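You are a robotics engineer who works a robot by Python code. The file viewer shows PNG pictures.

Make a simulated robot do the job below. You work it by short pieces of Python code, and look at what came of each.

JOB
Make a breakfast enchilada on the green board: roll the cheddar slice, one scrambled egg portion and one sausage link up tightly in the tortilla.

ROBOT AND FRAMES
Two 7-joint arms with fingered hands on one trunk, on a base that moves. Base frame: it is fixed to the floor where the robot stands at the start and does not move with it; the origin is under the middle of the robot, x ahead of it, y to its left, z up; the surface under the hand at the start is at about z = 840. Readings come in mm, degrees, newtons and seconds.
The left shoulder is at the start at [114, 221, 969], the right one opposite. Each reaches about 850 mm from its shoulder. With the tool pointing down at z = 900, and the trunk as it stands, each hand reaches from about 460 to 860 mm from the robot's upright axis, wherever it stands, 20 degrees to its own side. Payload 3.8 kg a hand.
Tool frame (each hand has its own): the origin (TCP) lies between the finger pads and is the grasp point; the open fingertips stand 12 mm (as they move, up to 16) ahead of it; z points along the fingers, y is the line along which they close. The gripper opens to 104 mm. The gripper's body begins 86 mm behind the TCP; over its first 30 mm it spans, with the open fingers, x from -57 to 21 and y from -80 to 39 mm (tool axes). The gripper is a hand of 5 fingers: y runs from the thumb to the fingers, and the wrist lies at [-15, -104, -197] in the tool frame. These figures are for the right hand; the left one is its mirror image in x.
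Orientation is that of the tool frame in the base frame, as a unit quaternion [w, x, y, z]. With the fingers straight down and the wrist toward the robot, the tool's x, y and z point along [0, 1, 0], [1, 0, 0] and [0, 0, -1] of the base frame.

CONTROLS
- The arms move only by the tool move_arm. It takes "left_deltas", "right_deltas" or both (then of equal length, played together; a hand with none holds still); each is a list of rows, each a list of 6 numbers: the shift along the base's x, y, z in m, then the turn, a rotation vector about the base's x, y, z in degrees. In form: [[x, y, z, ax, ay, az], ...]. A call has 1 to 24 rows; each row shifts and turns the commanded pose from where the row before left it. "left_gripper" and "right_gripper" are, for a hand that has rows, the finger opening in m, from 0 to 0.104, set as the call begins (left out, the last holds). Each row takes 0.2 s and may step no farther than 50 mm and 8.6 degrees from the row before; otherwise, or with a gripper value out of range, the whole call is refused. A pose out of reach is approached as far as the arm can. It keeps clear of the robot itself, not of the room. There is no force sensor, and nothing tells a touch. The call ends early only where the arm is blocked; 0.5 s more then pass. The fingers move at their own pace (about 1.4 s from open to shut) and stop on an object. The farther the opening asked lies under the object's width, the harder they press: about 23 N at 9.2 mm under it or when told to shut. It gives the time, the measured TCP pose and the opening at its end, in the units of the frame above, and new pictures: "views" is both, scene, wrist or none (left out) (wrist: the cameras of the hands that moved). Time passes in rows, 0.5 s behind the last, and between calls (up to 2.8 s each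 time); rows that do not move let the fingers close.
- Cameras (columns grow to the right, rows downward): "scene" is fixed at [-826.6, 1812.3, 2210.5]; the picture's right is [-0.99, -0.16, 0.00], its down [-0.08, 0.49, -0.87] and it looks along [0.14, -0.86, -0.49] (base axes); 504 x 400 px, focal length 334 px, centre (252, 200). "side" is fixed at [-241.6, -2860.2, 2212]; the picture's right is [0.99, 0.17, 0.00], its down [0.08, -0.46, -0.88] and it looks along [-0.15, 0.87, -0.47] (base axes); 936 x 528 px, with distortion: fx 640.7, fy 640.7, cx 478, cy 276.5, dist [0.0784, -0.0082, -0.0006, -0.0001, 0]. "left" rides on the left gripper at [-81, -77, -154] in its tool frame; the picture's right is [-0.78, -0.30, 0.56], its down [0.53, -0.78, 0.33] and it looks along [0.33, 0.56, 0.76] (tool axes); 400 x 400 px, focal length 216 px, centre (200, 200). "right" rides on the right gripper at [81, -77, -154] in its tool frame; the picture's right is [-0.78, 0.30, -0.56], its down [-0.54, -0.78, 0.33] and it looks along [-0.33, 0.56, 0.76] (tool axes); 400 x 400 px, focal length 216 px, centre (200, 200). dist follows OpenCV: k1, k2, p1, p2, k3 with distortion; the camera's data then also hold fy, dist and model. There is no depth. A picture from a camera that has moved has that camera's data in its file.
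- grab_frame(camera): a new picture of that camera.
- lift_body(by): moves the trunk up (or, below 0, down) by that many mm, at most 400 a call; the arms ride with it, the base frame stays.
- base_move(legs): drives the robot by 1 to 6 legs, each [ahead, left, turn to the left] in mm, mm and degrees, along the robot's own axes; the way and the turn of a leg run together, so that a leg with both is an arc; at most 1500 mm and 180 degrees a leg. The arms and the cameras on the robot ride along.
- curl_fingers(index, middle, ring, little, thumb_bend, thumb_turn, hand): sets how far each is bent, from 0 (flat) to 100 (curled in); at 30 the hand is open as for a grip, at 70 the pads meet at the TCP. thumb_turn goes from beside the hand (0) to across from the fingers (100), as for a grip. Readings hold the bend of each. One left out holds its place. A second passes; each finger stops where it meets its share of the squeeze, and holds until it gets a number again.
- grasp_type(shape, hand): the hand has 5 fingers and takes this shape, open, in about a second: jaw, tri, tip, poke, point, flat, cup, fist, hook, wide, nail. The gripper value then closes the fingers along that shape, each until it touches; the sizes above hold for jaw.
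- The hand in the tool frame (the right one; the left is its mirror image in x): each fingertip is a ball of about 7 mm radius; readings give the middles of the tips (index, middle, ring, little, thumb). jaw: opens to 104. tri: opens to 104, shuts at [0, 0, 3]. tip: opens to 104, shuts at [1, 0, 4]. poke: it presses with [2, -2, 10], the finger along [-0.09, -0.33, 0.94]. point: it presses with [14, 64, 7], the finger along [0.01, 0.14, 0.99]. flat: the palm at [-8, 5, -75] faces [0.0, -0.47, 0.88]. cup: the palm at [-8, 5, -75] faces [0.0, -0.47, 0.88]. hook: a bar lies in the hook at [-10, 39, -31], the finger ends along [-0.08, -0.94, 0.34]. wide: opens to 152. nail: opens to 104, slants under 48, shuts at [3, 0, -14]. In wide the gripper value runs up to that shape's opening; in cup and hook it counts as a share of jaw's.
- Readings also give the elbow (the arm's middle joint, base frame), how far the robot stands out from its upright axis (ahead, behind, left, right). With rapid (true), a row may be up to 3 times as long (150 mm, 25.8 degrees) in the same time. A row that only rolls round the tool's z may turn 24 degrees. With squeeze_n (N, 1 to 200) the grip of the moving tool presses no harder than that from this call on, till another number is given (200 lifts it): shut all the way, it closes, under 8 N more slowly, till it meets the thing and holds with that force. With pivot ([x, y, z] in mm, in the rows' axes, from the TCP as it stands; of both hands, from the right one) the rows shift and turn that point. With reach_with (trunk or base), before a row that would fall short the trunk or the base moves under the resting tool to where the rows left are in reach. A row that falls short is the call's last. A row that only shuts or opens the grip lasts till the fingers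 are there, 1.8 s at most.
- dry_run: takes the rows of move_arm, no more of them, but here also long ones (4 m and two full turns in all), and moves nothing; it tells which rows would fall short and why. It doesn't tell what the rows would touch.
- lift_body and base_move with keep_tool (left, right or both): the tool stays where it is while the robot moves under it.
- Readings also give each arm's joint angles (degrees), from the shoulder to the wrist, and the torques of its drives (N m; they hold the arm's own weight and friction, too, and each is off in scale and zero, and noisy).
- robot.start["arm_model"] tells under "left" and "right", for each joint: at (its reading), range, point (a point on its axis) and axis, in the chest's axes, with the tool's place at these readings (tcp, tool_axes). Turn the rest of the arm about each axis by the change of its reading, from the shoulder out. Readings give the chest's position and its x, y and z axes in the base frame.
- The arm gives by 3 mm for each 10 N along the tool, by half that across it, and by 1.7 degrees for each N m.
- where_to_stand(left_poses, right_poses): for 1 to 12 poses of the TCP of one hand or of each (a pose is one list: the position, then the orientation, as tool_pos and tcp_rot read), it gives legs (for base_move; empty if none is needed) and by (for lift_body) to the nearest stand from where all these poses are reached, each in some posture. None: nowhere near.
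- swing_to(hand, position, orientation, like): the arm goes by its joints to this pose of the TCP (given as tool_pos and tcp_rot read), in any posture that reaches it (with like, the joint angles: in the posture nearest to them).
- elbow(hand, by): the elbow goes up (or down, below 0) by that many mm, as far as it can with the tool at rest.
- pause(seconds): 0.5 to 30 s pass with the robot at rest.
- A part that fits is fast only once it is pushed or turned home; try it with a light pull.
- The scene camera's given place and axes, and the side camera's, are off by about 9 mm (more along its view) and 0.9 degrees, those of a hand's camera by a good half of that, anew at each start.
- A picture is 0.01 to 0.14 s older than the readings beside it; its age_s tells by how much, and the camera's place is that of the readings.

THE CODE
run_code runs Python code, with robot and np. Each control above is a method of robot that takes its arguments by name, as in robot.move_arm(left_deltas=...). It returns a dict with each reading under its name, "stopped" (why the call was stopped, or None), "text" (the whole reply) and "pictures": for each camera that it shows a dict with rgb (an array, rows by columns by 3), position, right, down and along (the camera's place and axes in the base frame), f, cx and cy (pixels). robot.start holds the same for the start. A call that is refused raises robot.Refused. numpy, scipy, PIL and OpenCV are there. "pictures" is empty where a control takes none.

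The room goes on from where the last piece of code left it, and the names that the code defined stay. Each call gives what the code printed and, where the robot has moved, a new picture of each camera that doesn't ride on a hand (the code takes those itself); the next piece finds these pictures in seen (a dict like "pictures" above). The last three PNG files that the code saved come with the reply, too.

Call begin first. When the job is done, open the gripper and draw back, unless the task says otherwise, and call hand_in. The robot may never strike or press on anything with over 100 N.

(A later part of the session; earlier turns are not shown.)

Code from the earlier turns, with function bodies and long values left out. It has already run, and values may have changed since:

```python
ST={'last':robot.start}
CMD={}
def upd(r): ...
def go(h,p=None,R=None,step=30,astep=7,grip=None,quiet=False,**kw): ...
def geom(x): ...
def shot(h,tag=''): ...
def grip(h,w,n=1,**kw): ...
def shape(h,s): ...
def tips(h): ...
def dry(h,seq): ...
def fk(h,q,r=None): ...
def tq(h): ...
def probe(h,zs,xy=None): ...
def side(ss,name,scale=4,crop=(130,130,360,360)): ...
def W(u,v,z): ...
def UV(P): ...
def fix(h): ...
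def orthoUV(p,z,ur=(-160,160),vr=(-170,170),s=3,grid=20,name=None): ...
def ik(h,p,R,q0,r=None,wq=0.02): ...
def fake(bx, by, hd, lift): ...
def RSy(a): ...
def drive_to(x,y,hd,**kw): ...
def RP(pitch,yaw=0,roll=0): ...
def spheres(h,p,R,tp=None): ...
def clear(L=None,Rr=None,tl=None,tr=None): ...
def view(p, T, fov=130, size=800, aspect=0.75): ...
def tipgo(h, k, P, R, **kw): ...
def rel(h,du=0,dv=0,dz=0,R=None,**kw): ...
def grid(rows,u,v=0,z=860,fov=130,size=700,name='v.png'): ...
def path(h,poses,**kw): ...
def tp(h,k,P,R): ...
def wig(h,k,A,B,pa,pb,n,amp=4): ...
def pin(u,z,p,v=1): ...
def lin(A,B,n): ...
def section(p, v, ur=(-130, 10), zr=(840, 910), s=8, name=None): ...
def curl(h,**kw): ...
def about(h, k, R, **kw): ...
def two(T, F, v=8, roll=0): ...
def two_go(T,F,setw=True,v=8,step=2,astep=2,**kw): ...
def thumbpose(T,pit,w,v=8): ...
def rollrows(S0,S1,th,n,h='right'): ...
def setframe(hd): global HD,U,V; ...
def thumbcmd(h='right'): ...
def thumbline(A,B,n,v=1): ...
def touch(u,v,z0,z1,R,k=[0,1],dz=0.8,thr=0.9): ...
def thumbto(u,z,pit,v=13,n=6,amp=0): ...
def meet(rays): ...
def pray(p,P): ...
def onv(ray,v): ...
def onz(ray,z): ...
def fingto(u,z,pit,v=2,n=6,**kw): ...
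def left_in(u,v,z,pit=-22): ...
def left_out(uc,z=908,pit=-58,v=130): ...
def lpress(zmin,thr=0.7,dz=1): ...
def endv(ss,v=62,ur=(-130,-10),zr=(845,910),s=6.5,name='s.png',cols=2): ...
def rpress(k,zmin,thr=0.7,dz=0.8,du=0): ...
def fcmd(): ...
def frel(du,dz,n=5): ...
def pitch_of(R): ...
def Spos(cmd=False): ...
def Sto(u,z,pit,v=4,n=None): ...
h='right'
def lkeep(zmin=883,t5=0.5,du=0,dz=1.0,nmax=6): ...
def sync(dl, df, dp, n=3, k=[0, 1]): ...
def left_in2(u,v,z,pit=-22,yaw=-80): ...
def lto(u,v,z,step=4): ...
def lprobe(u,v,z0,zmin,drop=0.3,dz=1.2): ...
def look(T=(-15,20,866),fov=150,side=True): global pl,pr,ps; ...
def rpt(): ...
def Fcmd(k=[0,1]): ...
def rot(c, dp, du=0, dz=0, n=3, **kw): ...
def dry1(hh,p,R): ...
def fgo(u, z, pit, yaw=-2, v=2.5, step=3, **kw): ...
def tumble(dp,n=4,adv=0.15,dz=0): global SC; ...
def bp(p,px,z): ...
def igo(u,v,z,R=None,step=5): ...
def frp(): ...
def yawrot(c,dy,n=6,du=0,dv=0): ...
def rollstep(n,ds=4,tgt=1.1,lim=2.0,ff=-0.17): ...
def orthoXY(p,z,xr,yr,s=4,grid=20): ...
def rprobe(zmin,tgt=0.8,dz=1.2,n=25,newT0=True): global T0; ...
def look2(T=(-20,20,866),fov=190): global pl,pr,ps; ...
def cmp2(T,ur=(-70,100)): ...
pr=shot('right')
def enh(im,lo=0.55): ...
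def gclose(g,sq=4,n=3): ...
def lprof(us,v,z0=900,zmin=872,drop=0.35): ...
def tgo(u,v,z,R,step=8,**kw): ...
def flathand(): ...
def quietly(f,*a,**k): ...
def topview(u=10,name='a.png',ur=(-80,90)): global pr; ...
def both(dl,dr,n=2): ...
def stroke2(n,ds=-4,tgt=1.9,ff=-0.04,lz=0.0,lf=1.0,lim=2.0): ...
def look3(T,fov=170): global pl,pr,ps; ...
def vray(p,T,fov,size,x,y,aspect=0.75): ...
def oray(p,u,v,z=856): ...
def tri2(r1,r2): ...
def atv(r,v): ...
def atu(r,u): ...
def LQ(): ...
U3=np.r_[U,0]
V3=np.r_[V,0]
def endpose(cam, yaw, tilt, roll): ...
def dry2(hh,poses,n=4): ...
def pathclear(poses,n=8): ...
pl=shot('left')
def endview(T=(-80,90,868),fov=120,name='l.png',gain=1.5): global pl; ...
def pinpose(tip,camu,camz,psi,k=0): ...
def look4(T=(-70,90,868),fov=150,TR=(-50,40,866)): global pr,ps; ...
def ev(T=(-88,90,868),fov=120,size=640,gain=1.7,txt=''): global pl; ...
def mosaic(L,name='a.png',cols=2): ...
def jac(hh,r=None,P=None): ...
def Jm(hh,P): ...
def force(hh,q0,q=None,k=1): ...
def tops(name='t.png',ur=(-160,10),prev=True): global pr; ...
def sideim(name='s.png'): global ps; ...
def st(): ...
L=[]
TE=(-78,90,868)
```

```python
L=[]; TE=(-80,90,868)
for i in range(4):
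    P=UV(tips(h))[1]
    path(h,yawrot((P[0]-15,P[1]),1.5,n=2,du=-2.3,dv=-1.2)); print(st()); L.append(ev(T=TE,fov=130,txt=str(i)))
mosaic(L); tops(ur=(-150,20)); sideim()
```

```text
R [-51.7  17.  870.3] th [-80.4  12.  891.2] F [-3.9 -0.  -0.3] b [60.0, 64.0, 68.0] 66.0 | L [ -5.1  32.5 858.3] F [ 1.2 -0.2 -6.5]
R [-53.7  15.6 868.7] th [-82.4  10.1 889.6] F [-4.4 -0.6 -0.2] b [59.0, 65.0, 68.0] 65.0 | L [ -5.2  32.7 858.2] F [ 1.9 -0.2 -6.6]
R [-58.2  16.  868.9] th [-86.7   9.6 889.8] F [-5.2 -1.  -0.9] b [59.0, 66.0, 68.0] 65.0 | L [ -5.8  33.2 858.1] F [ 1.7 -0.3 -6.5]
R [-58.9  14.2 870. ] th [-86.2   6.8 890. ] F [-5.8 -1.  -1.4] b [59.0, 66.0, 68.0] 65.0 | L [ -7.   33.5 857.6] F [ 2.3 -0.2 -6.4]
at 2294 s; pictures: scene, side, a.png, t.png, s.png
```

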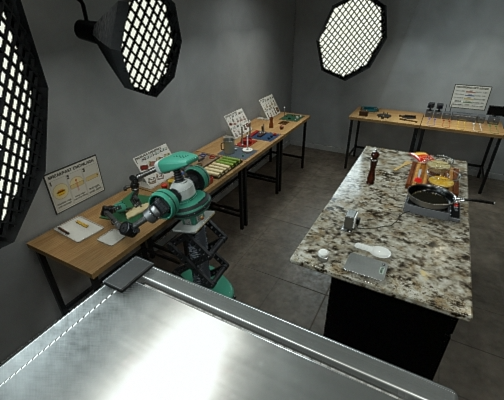

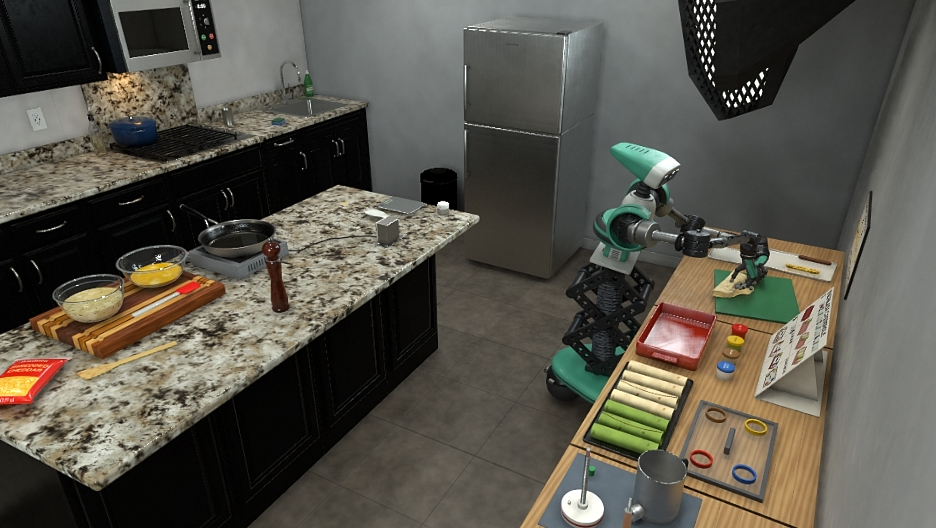

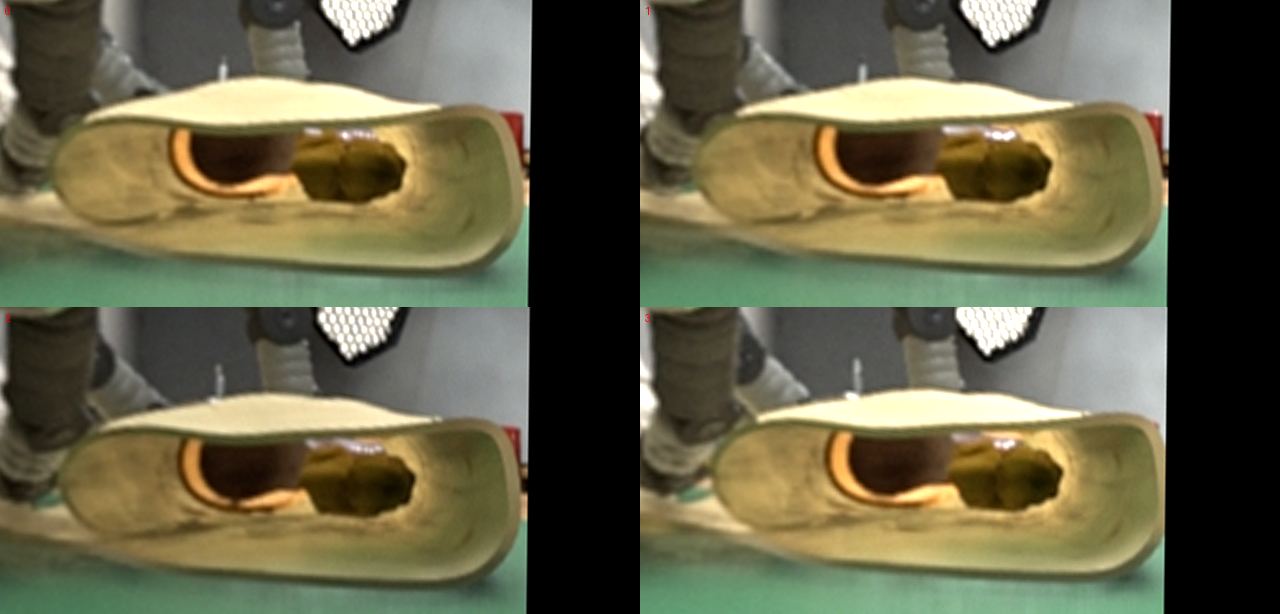

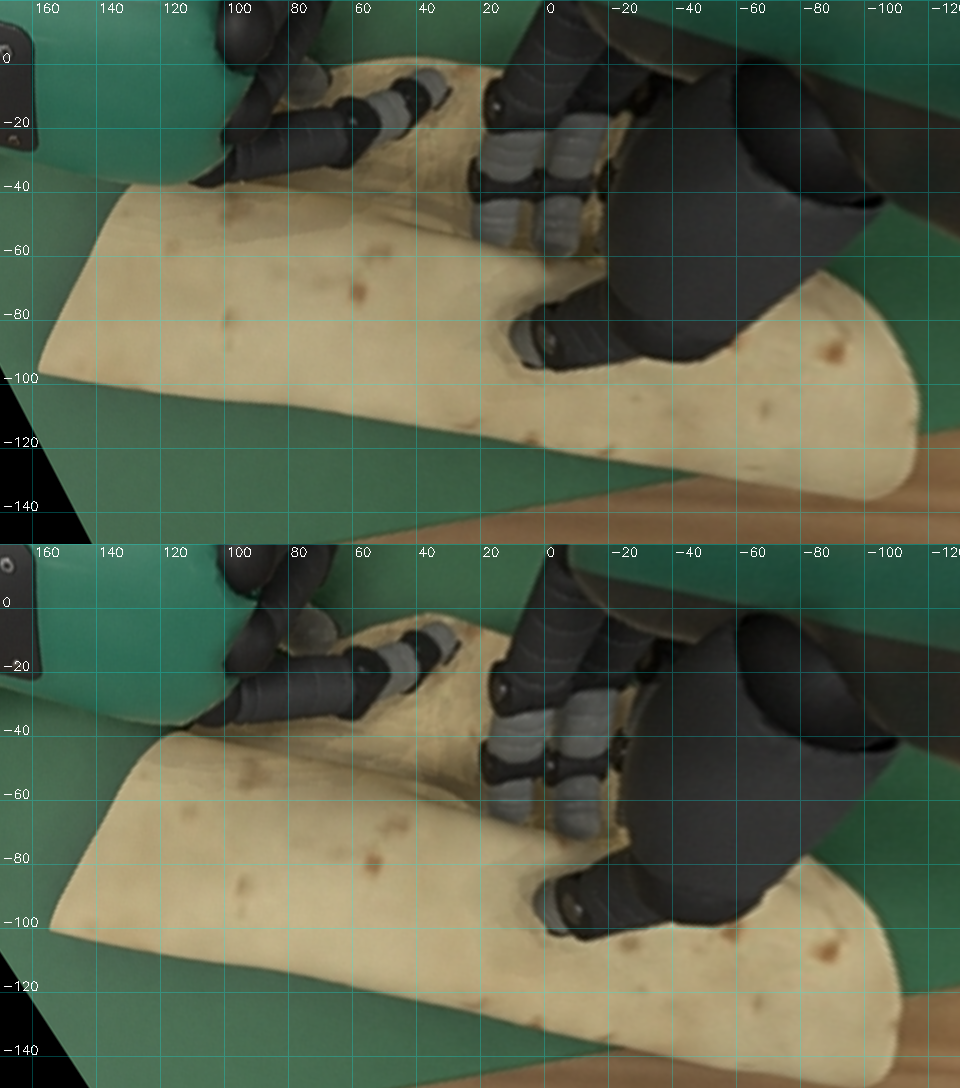

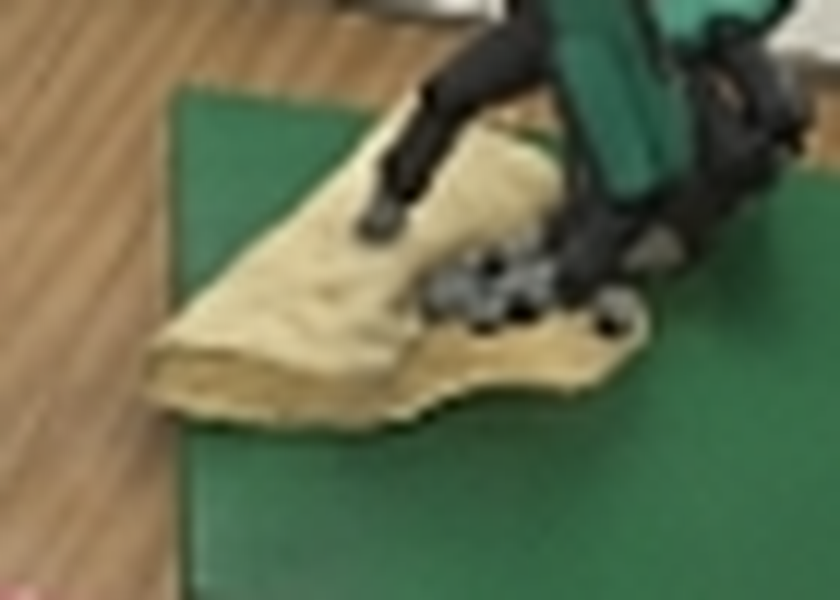

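```python
L=[]; TE=(-80,90,868)
for i in range(4):
    rel(h,du=0.3,dz=2,step=1,quiet=True); print(st()); L.append(ev(T=TE,fov=130,txt=str(i)))
mosaic(L); tops(ur=(-150,20)); sideim()
```

```text
R [-61.7  14.8 870.6] th [-89.1   7.5 890.6] F [-5.2 -0.9 -0.8] b [59.0, 66.0, 68.0] 65.0 | L [ -7.3  33.9 858. ] F [ 2.2 -0.  -6.5]
R [-60.3  14.5 874.2] th [-87.6   7.4 895.2] F [-3.4 -0.7  0.3] b [59.0, 67.0, 68.0] 65.0 | L [ -7.8  34.5 857.9] F [ 2.9 -0.3 -6.4]
R [-60.2  14.4 874.1] th [-87.5   7.4 895.2] F [-3.5 -0.9  0.1] b [59.0, 67.0, 68.0] 65.0 | L [ -7.4  34.3 858.9] F [ 1.9  0.8 -5.5]
R [-62.4  14.9 877.2] th [-89.8   7.9 898.3] F [-3.3 -0.5  0.4] b [59.0, 67.0, 68.0] 65.0 | L [ -7.8  34.5 858.4] F [ 2.6 -0.2 -6.5]
at 2299 s; pictures: scene, side, a.png, t.png, s.png
```

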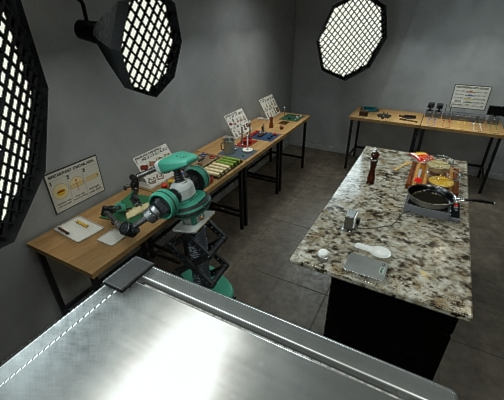

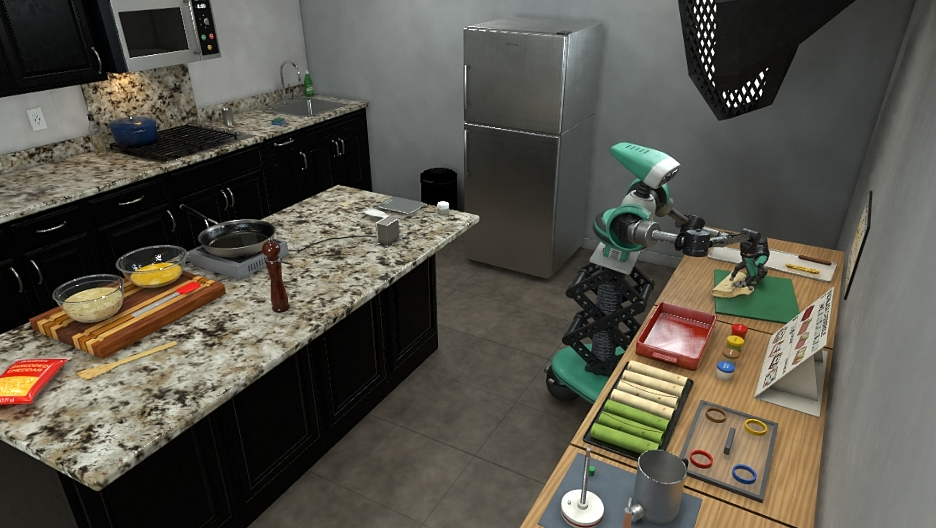

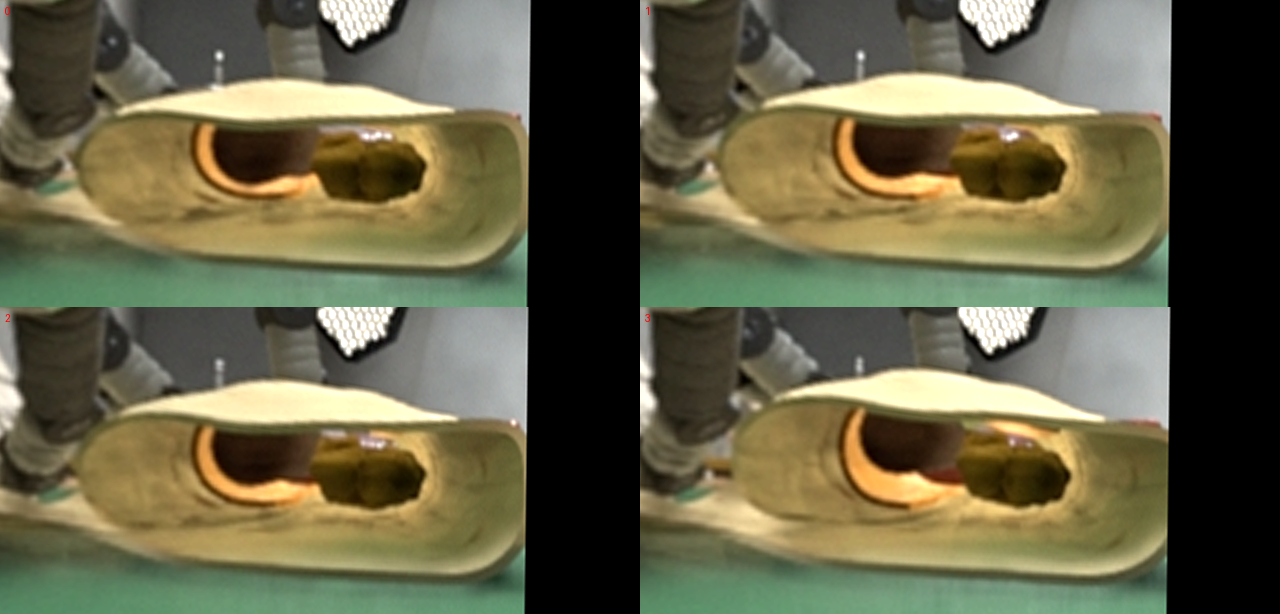

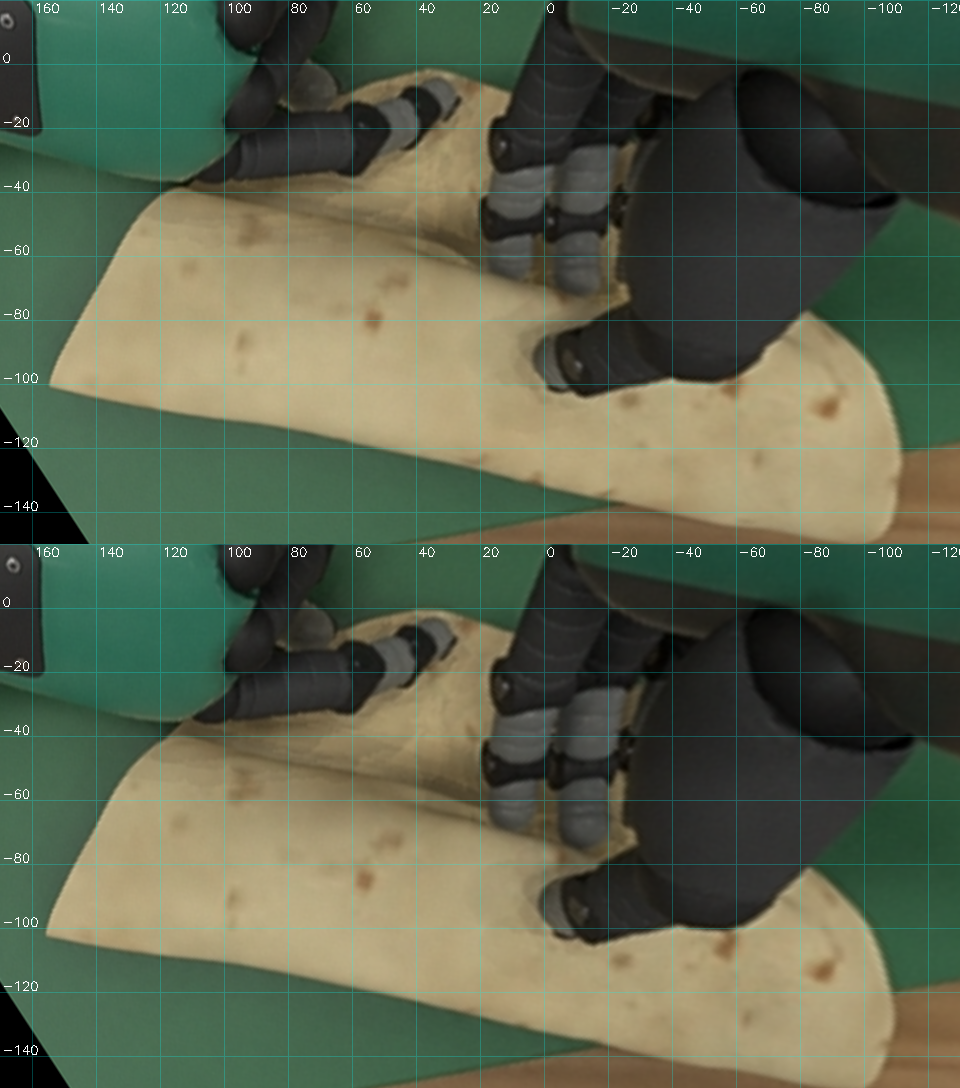

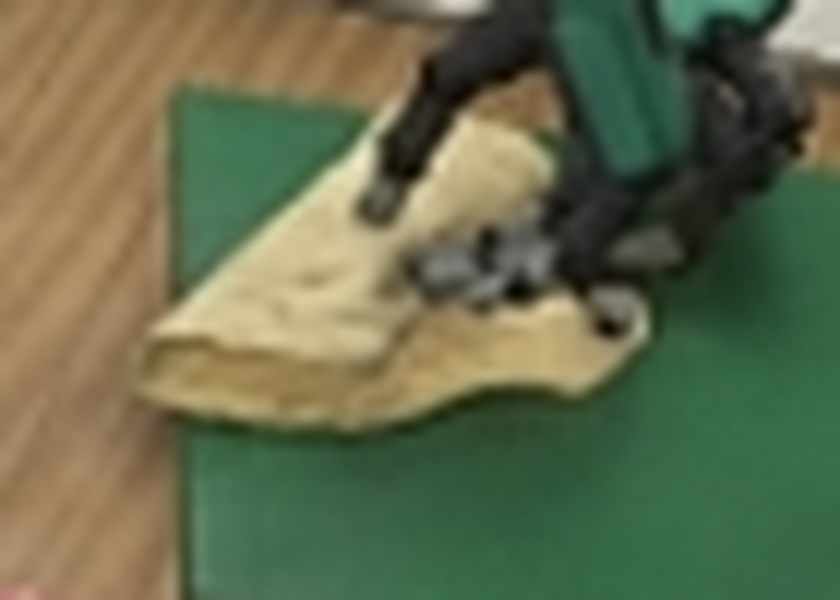

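```python
for i in range(4):
    both((-0.3,3.2,0),(1.8,0.3,-0.8),n=3); print(st())
mosaic([ev(T=TE,fov=130,size=900)],cols=1); tops(ur=(-150,20)); sideim()
```

```text
R [-58.   13.3 875.9] th [-85.3   6.2 897. ] F [-2.6 -0.6  0.7] b [59.0, 68.0, 68.0] 65.0 | L [ -6.5  33.7 858.5] F [ 1.3  2.1 -6.4]
R [-58.  14. 874.] th [-83.4   7.7 893.8] F [-2.3 -0.6  0.5] b [59.0, 68.0, 68.0] 66.0 | L [ -6.4  37.  858.6] F [ 1.   3.5 -7.3]
R [-58.3  14.3 878. ] th [-82.5   7.6 894.9] F [-2.1 -1.   0.8] b [62.0, 68.0, 68.0] 66.0 | L [ -9.1  40.  859.5] F [ 0.8  2.7 -6.5]
R [-58.8  13.1 879.1] th [-80.2   7.2 895.4] F [-1.5 -0.2  0.6] b [64.0, 68.0, 68.0] 66.0 | L [ -7.8  42.5 857.8] F [ 1.3  2.8 -7.5]
at 2303 s; pictures: scene, side, a.png, t.png, s.png
```

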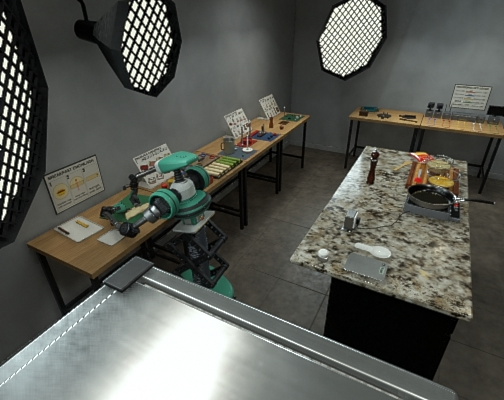

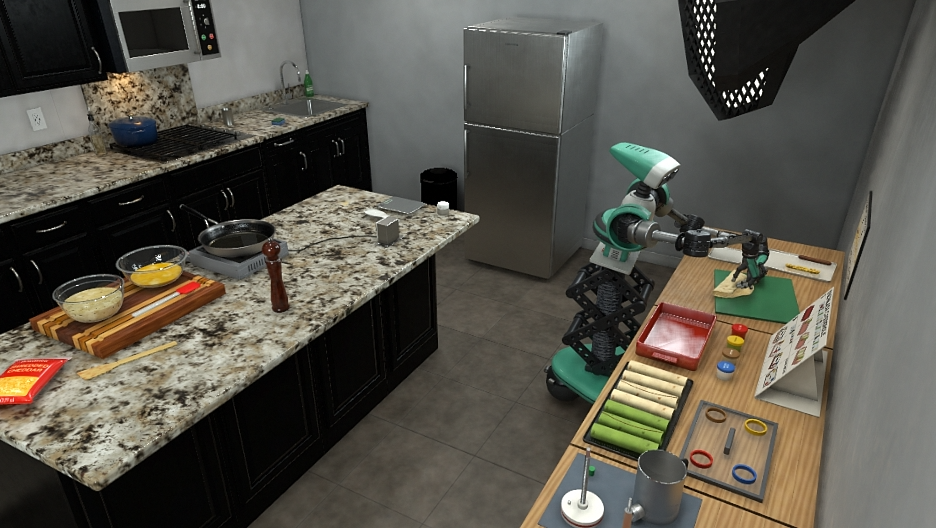

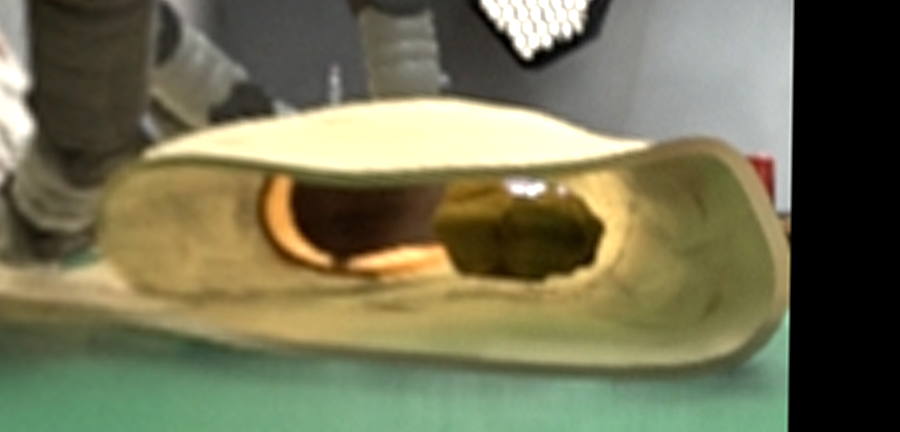

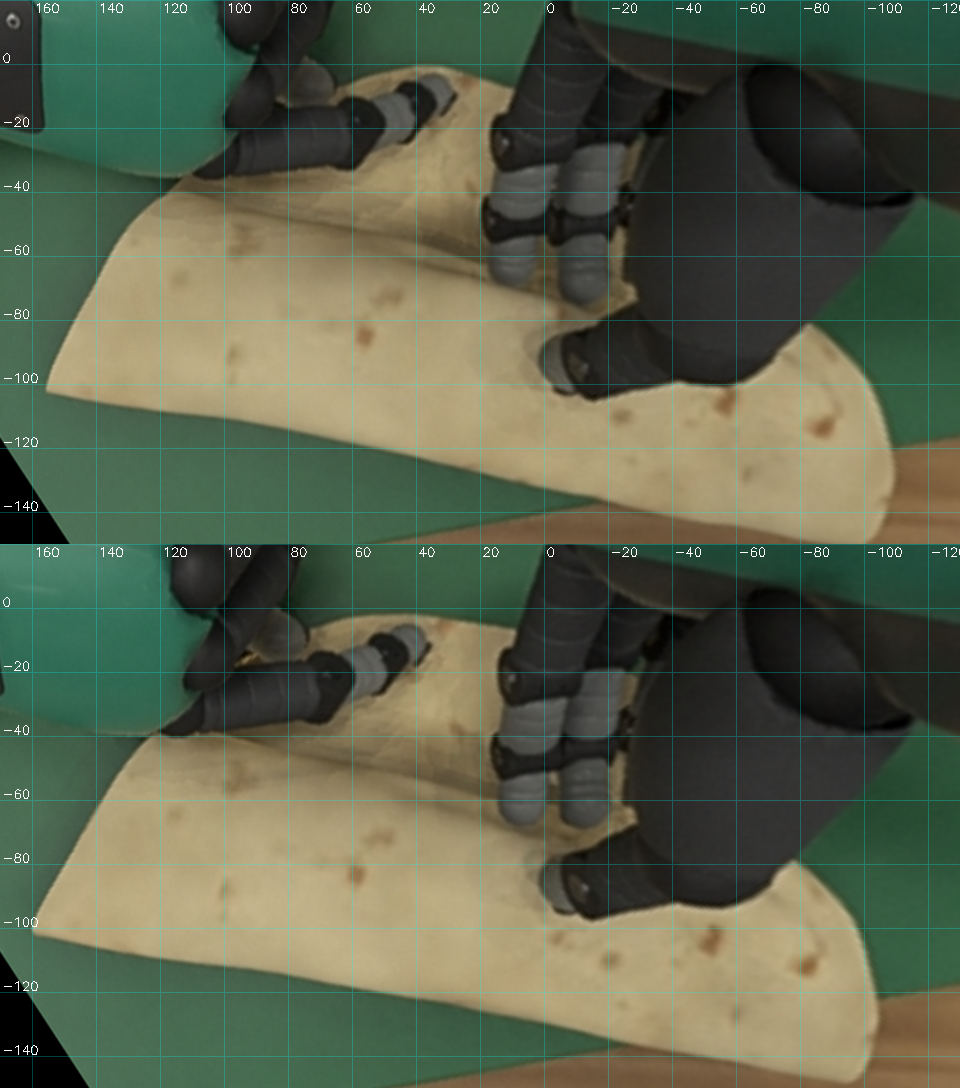

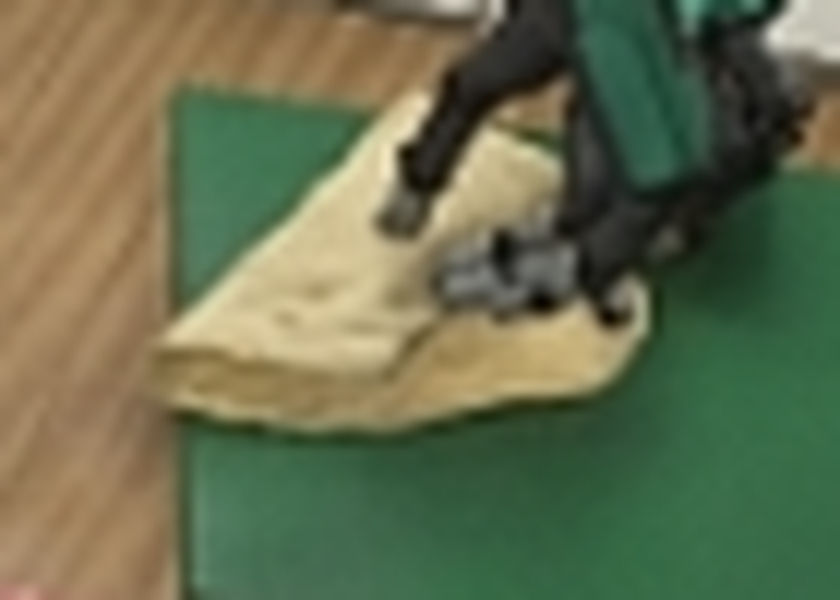

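```python
rel(h,dz=-2,step=1,quiet=True)
upd(robot.move_arm(right_deltas=[[0]*6],squeeze_n=15))
curl(h,index=57,middle=57,ring=57,little=55,thumb_bend=55); print(st())
rel(h,dz=12,step=3,quiet=True); rel(h,dz=14,du=-2,step=5,quiet=True); print(st())
Q0=ST['last']['right_joint torques']
mosaic([ev(T=TE,fov=130,size=1100)],cols=1); print(UV(pl['position'])); tops(ur=(-150,20)); sideim(); print(UV(pr['position']))
```

```text
R [-49.   12.7 870. ] th [-91.1   3.1 897.8] F [-0.6 -0.3  0.7] b [57.0, 56.0, 57.0] 56.0 | L [ -7.   43.3 858.4] F [ 1.5  2.4 -8.1]
R [-50.8  14.9 894.5] th [-93.    5.  923.9] F [-0.6 -0.3  1. ] b [56.0, 56.0, 57.0] 56.0 | L [ -6.9  43.5 858.9] F [ 0.9  2.1 -7.9]
[-60.25409096 253.26696145 866.94557045]
[ -63.81540292   89.83243448 1087.51752557]
at 2308 s; pictures: scene, side, a.png, t.png, s.png
```

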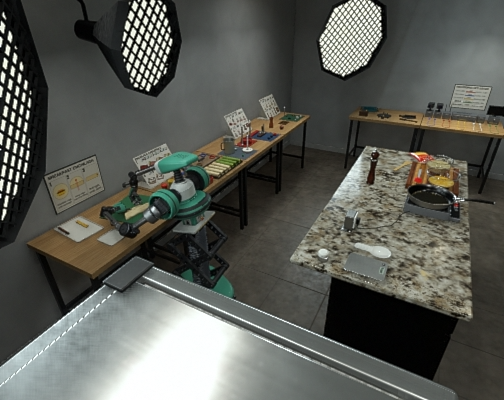

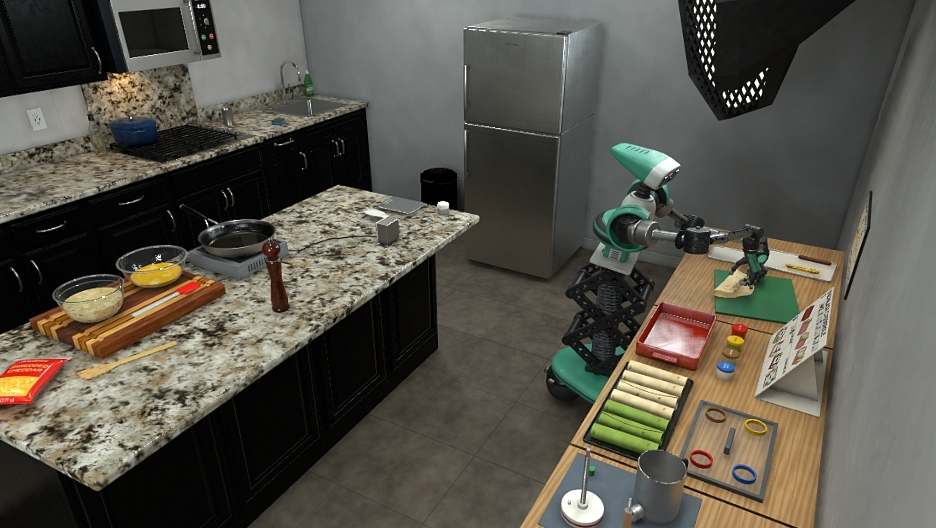

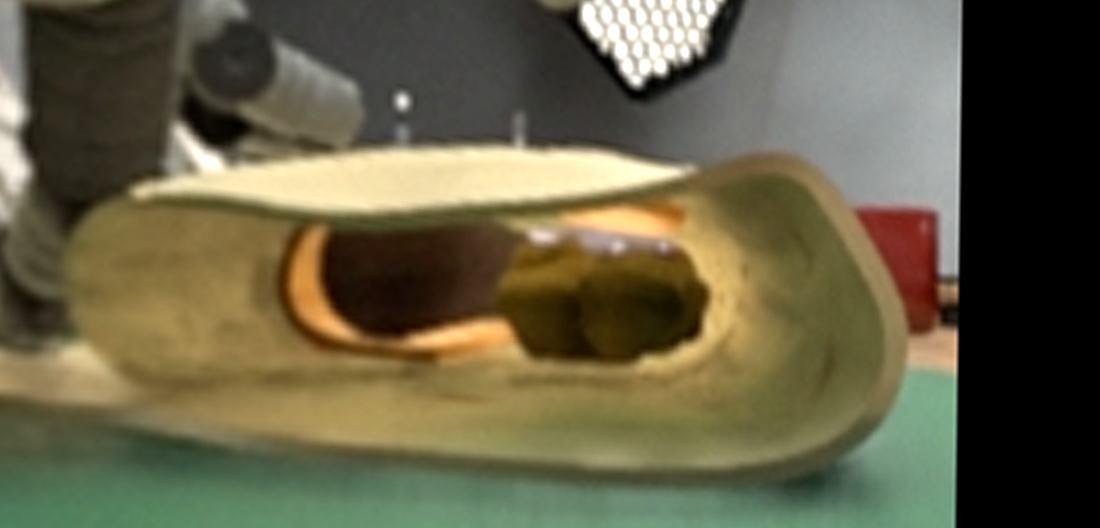

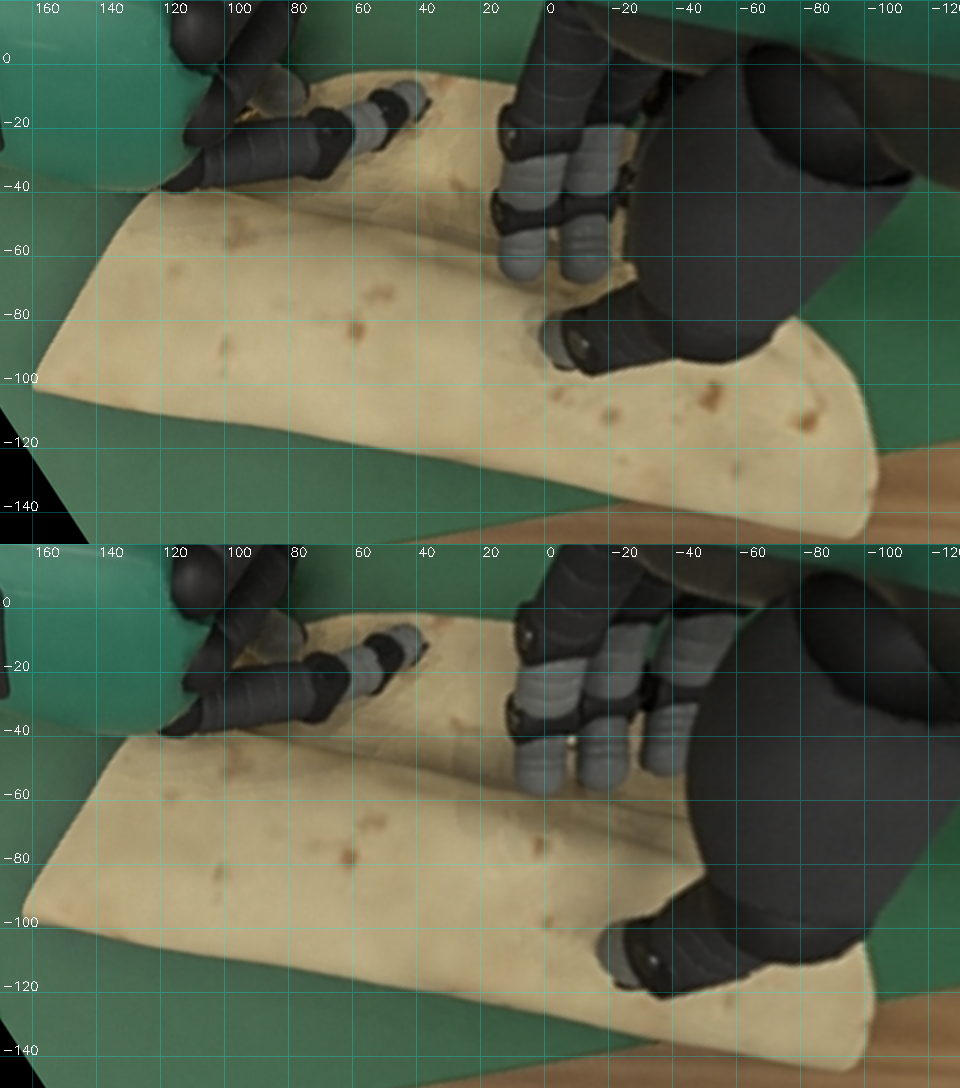

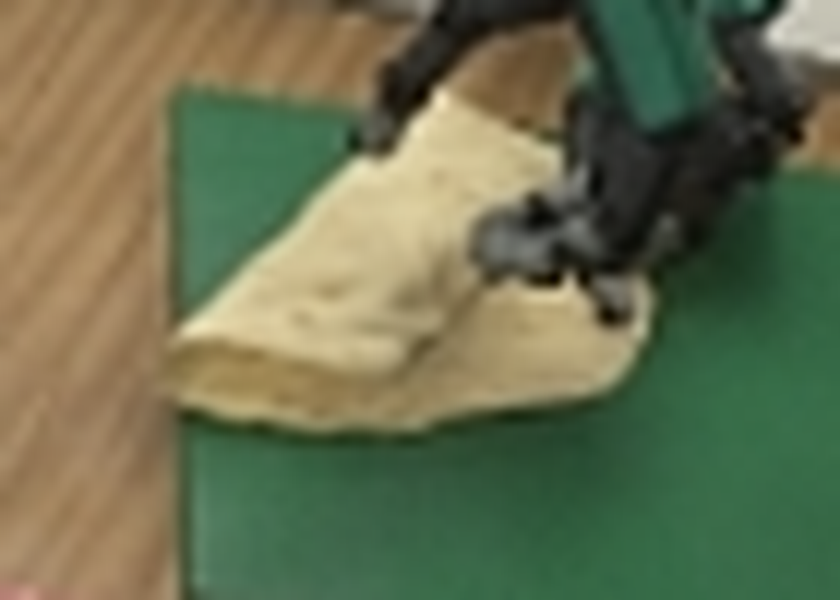

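```python
rel('left',dz=7,step=2,quiet=True); rel('left',dz=9,step=3,quiet=True)
print(dry2('left',[(CMD['left'][0]+U3*75+V3*25,CMD['left'][1])])[:80])
rel('left',du=75,dv=25,dz=0,step=12,quiet=True); print(st())
igo(-45,6,905,RP(2,-6,0),step=6)
upd(robot.move_arm(right_deltas=[[0]*6],squeeze_n=25))
curl(h,index=42,middle=43,ring=44,little=30,thumb_bend=8)
igo(-40,8,880,step=6); Q0=ST['last']['right_joint torques']; igo(-40,8,865,step=4); print(st(),np.round(UV(tips(h)),1).tolist())
for i in range(9):
    rel(h,dz=-1.0,step=2,quiet=True); print(st())
    if force(h,Q0)[2]<-3.0: break
tops(ur=(-150,20),prev=False)
```

```text
every row is in reach left fingertips at the last pose, as now bent (base frame)
R [-51.1  13.8 894.3] th [-93.3   3.9 923.7] F [-0.1  0.1 -0.8] b [56.0, 56.0, 57.0] 56.0 | L [ 68.6  73.5 868.9] F [-1.2 -1.3 -0.6]
R [-40.9   6.8 866. ] th [-159.9    6.   879.7] F [0.1 0.2 0. ] b [42.0, 43.0, 44.0] 3.0 | L [ 69.1  73.2 869.1] F [-1.3 -0.9 -0.1] [[-40.9, 6.8, 866.0], [-44.2, -10.7, 866.0], [-46.9, -25.8, 870.0], [-34.8, -43.6, 887.6], [-159.9, 6.0, 879.7]]
R [-40.4   7.9 865. ] th [-159.4    7.   878.7] F [ 1.6  0.7 -1.9] b [42.0, 43.0, 44.0] 3.0 | L [ 69.1  73.3 869.1] F [-1.3 -1.2 -0.3]
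R [-38.5   9.4 863.5] th [-157.5    8.6  877.2] F [ 1.   0.6 -1.1] b [42.0, 43.0, 44.0] 3.0 | L [ 69.1  73.3 869.1] F [-1.4 -0.9 -0.2]
R [-38.1   9.3 863. ] th [-157.1    8.5  876.7] F [ 1.2  0.5 -1.6] b [42.0, 43.0, 44.0] 3.0 | L [ 69.1  73.2 869.1] F [-1.4 -1.  -0.2]
R [-40.7   8.3 862.1] th [-159.7    7.4  875.8] F [ 0.7  0.2 -0.9] b [42.0, 43.0, 44.0] 3.0 | L [ 69.1  73.3 869.1] F [-1.4 -1.  -0.1]
R [-39.6   8.8 861.6] th [-158.7    8.   875.3] F [ 0.8  0.4 -1.4] b [42.0, 43.0, 44.0] 3.0 | L [ 69.1  73.3 869.2] F [-1.3 -1.2 -0.1]
R [-39.2   8.8 861.2] th [-158.3    8.   874.7] F [ 1.   0.4 -3. ] b [42.0, 43.0, 44.0] 3.0 | L [ 68.9  73.3 869.2] F [-1.4 -1.2 -0.3]
R [-40.2   8.8 860.1] th [-159.3    7.8  873.4] F [ 0.3 -0.1 -3.4] b [42.0, 43.0, 44.0] 3.0 | L [ 68.9  73.4 869.2] F [-1.3 -1.3 -0.4]
at 2323 s; pictures: scene, side, t.png
```

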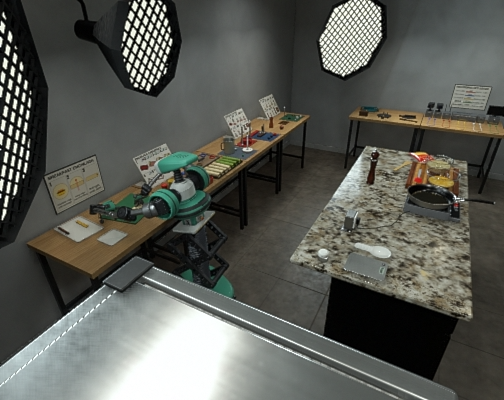

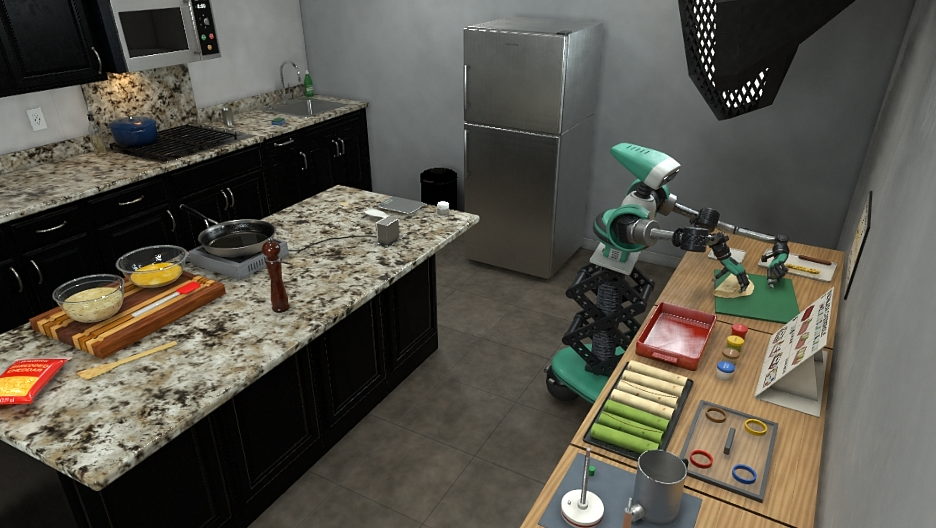

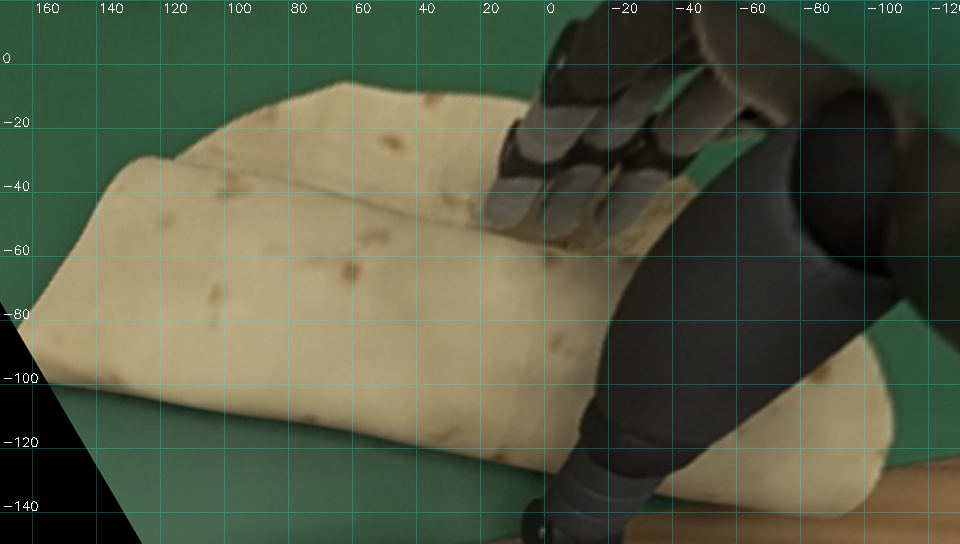

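```python
rel('left',dz=15,step=5,quiet=True)
rel(h,dz=-0.4,step=2,quiet=True)
for k in range(4):
    P=UV(tips(h))[0]
    path(h,yawrot((P[0],P[1]-8),2.8,n=5,du=13,dv=-1)); print(st())
tops(ur=(-110,70)); sideim()
```

```text
R [-27.4   7.5 860.8] th [-146.3    1.2  873.5] F [ 1.7  0.3 -3.4] b [42.0, 45.0, 44.0] 2.0 | L [ 67.6  72.  884.2] F [-1.1 -1.  -0.2]
R [-15.6   5.3 860.8] th [-133.3   -6.2  873.5] F [ 2.4  0.8 -3.8] b [42.0, 46.0, 44.0] 2.0 | L [ 67.6  72.2 884.2] F [-1.2 -1.  -0.1]
R [ -2.4   5.9 859.9] th [-121.   -12.2  873.9] F [ 2.3  1.5 -4.3] b [42.0, 46.0, 44.0] 2.0 | L [ 67.7  72.1 884.2] F [-1.  -1.1 -0.2]
R [ 11.7   4.2 860.4] th [-105.8  -20.1  874.3] F [ 2.3  1.1 -3. ] b [42.0, 45.0, 44.0] 2.0 | L [ 67.9  72.1 884. ] F [-1.1 -0.9 -0.1]
at 2330 s; pictures: scene, side, t.png, s.png
```

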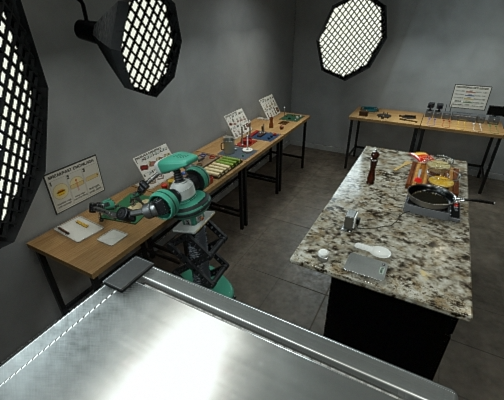

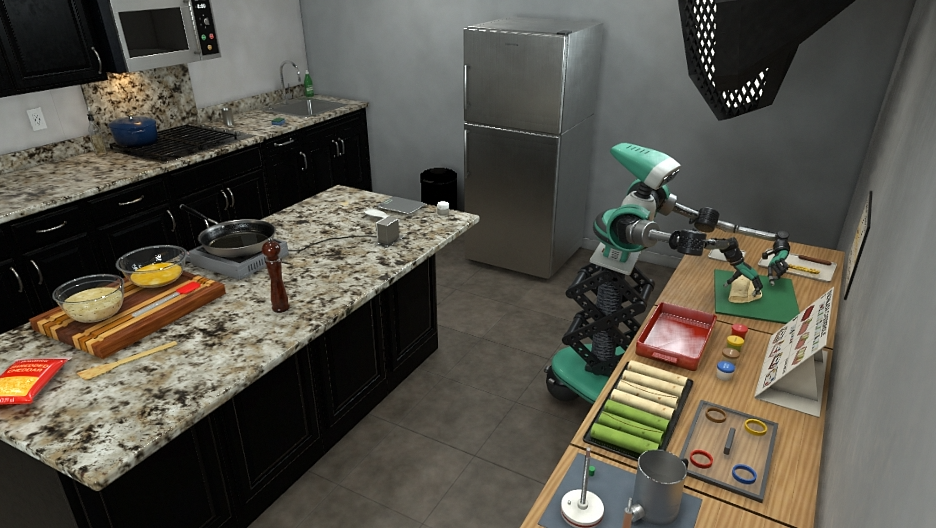

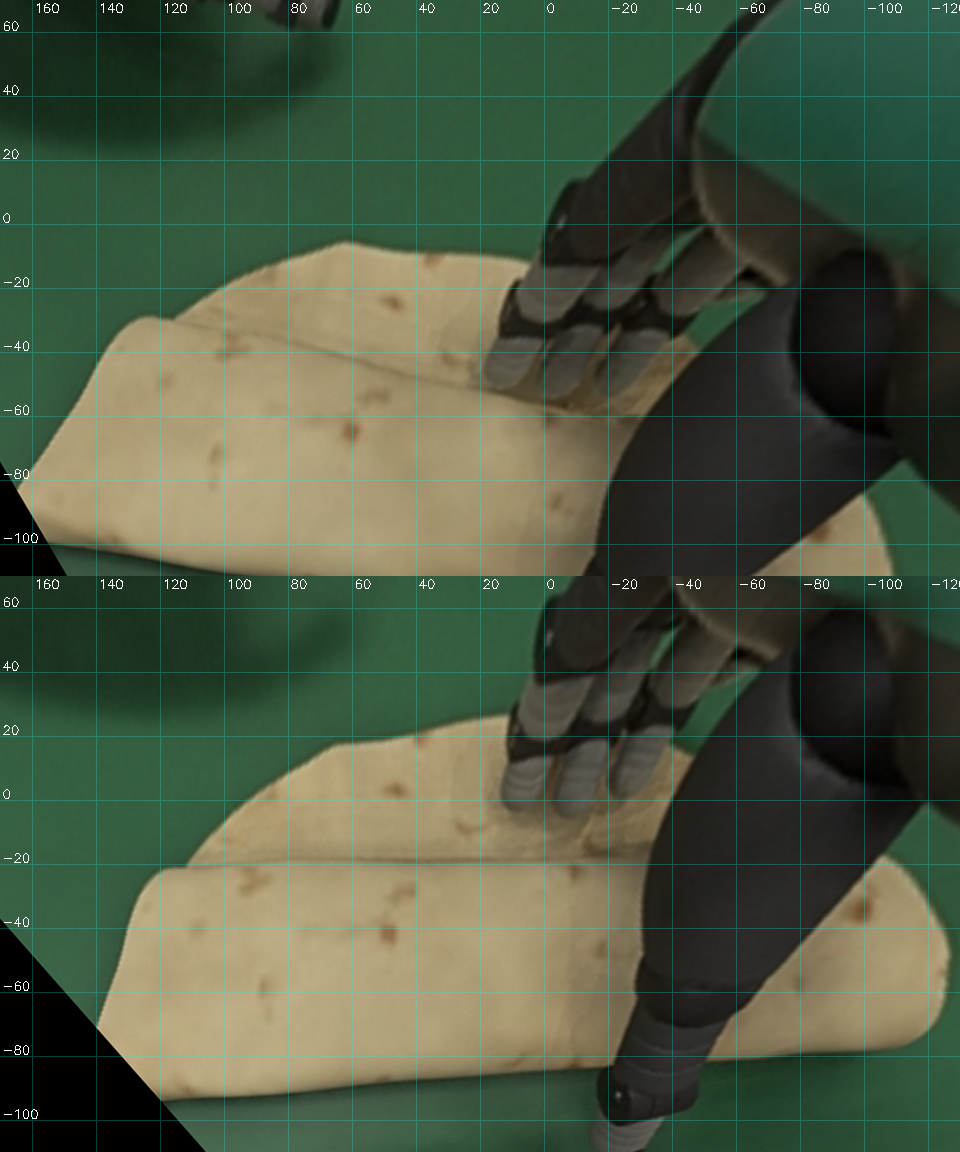

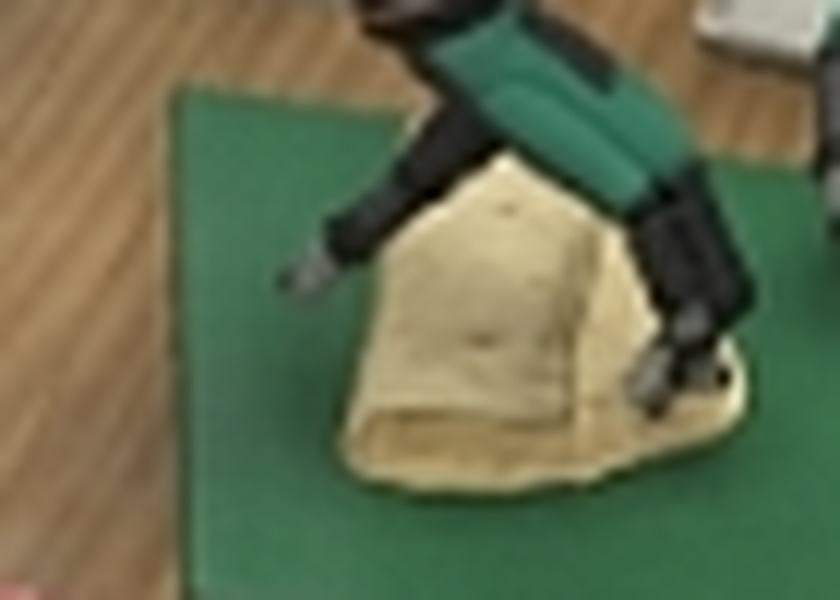

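```python
rel(h,dz=6,step=2,quiet=True); rel(h,dz=34,du=-8,step=8,quiet=True); fix(h)
curl(h,index=52,middle=52,ring=53,little=45,thumb_bend=8)
igo(-14,20,905,RP(5,0,0),step=6)
p1,R=pinpose((24,16,880),-42,890,8); p2,_=pinpose((23,14,865),-43,880,8)
print(pathclear([(p1,R),(p2,_)]))
go('left',p1,R,step=8,astep=3,quiet=True); go('left',p2,_,step=4,astep=3,quiet=True); QL0=LQ(); Q0=ST['last']['right_joint torques']; print(st())
TE=(-50,80,868)
mosaic([ev(T=TE,fov=130,size=1100)],cols=1); print(UV(pl['position'])); tops(ur=(-110,70),prev=False)
```

```text
[(1, 864), (1, 854)]
R [-14.2  20.1 906.2] th [-118.9    6.9  924.6] F [0. 0. 0.] b [52.0, 52.0, 53.0] 2.0 | L [ 24.1  13.1 866.5] F [0. 0. 0.]
[-40.37983515 220.36739383 876.24029441]
at 2338 s; pictures: scene, side, a.png, t.png
```

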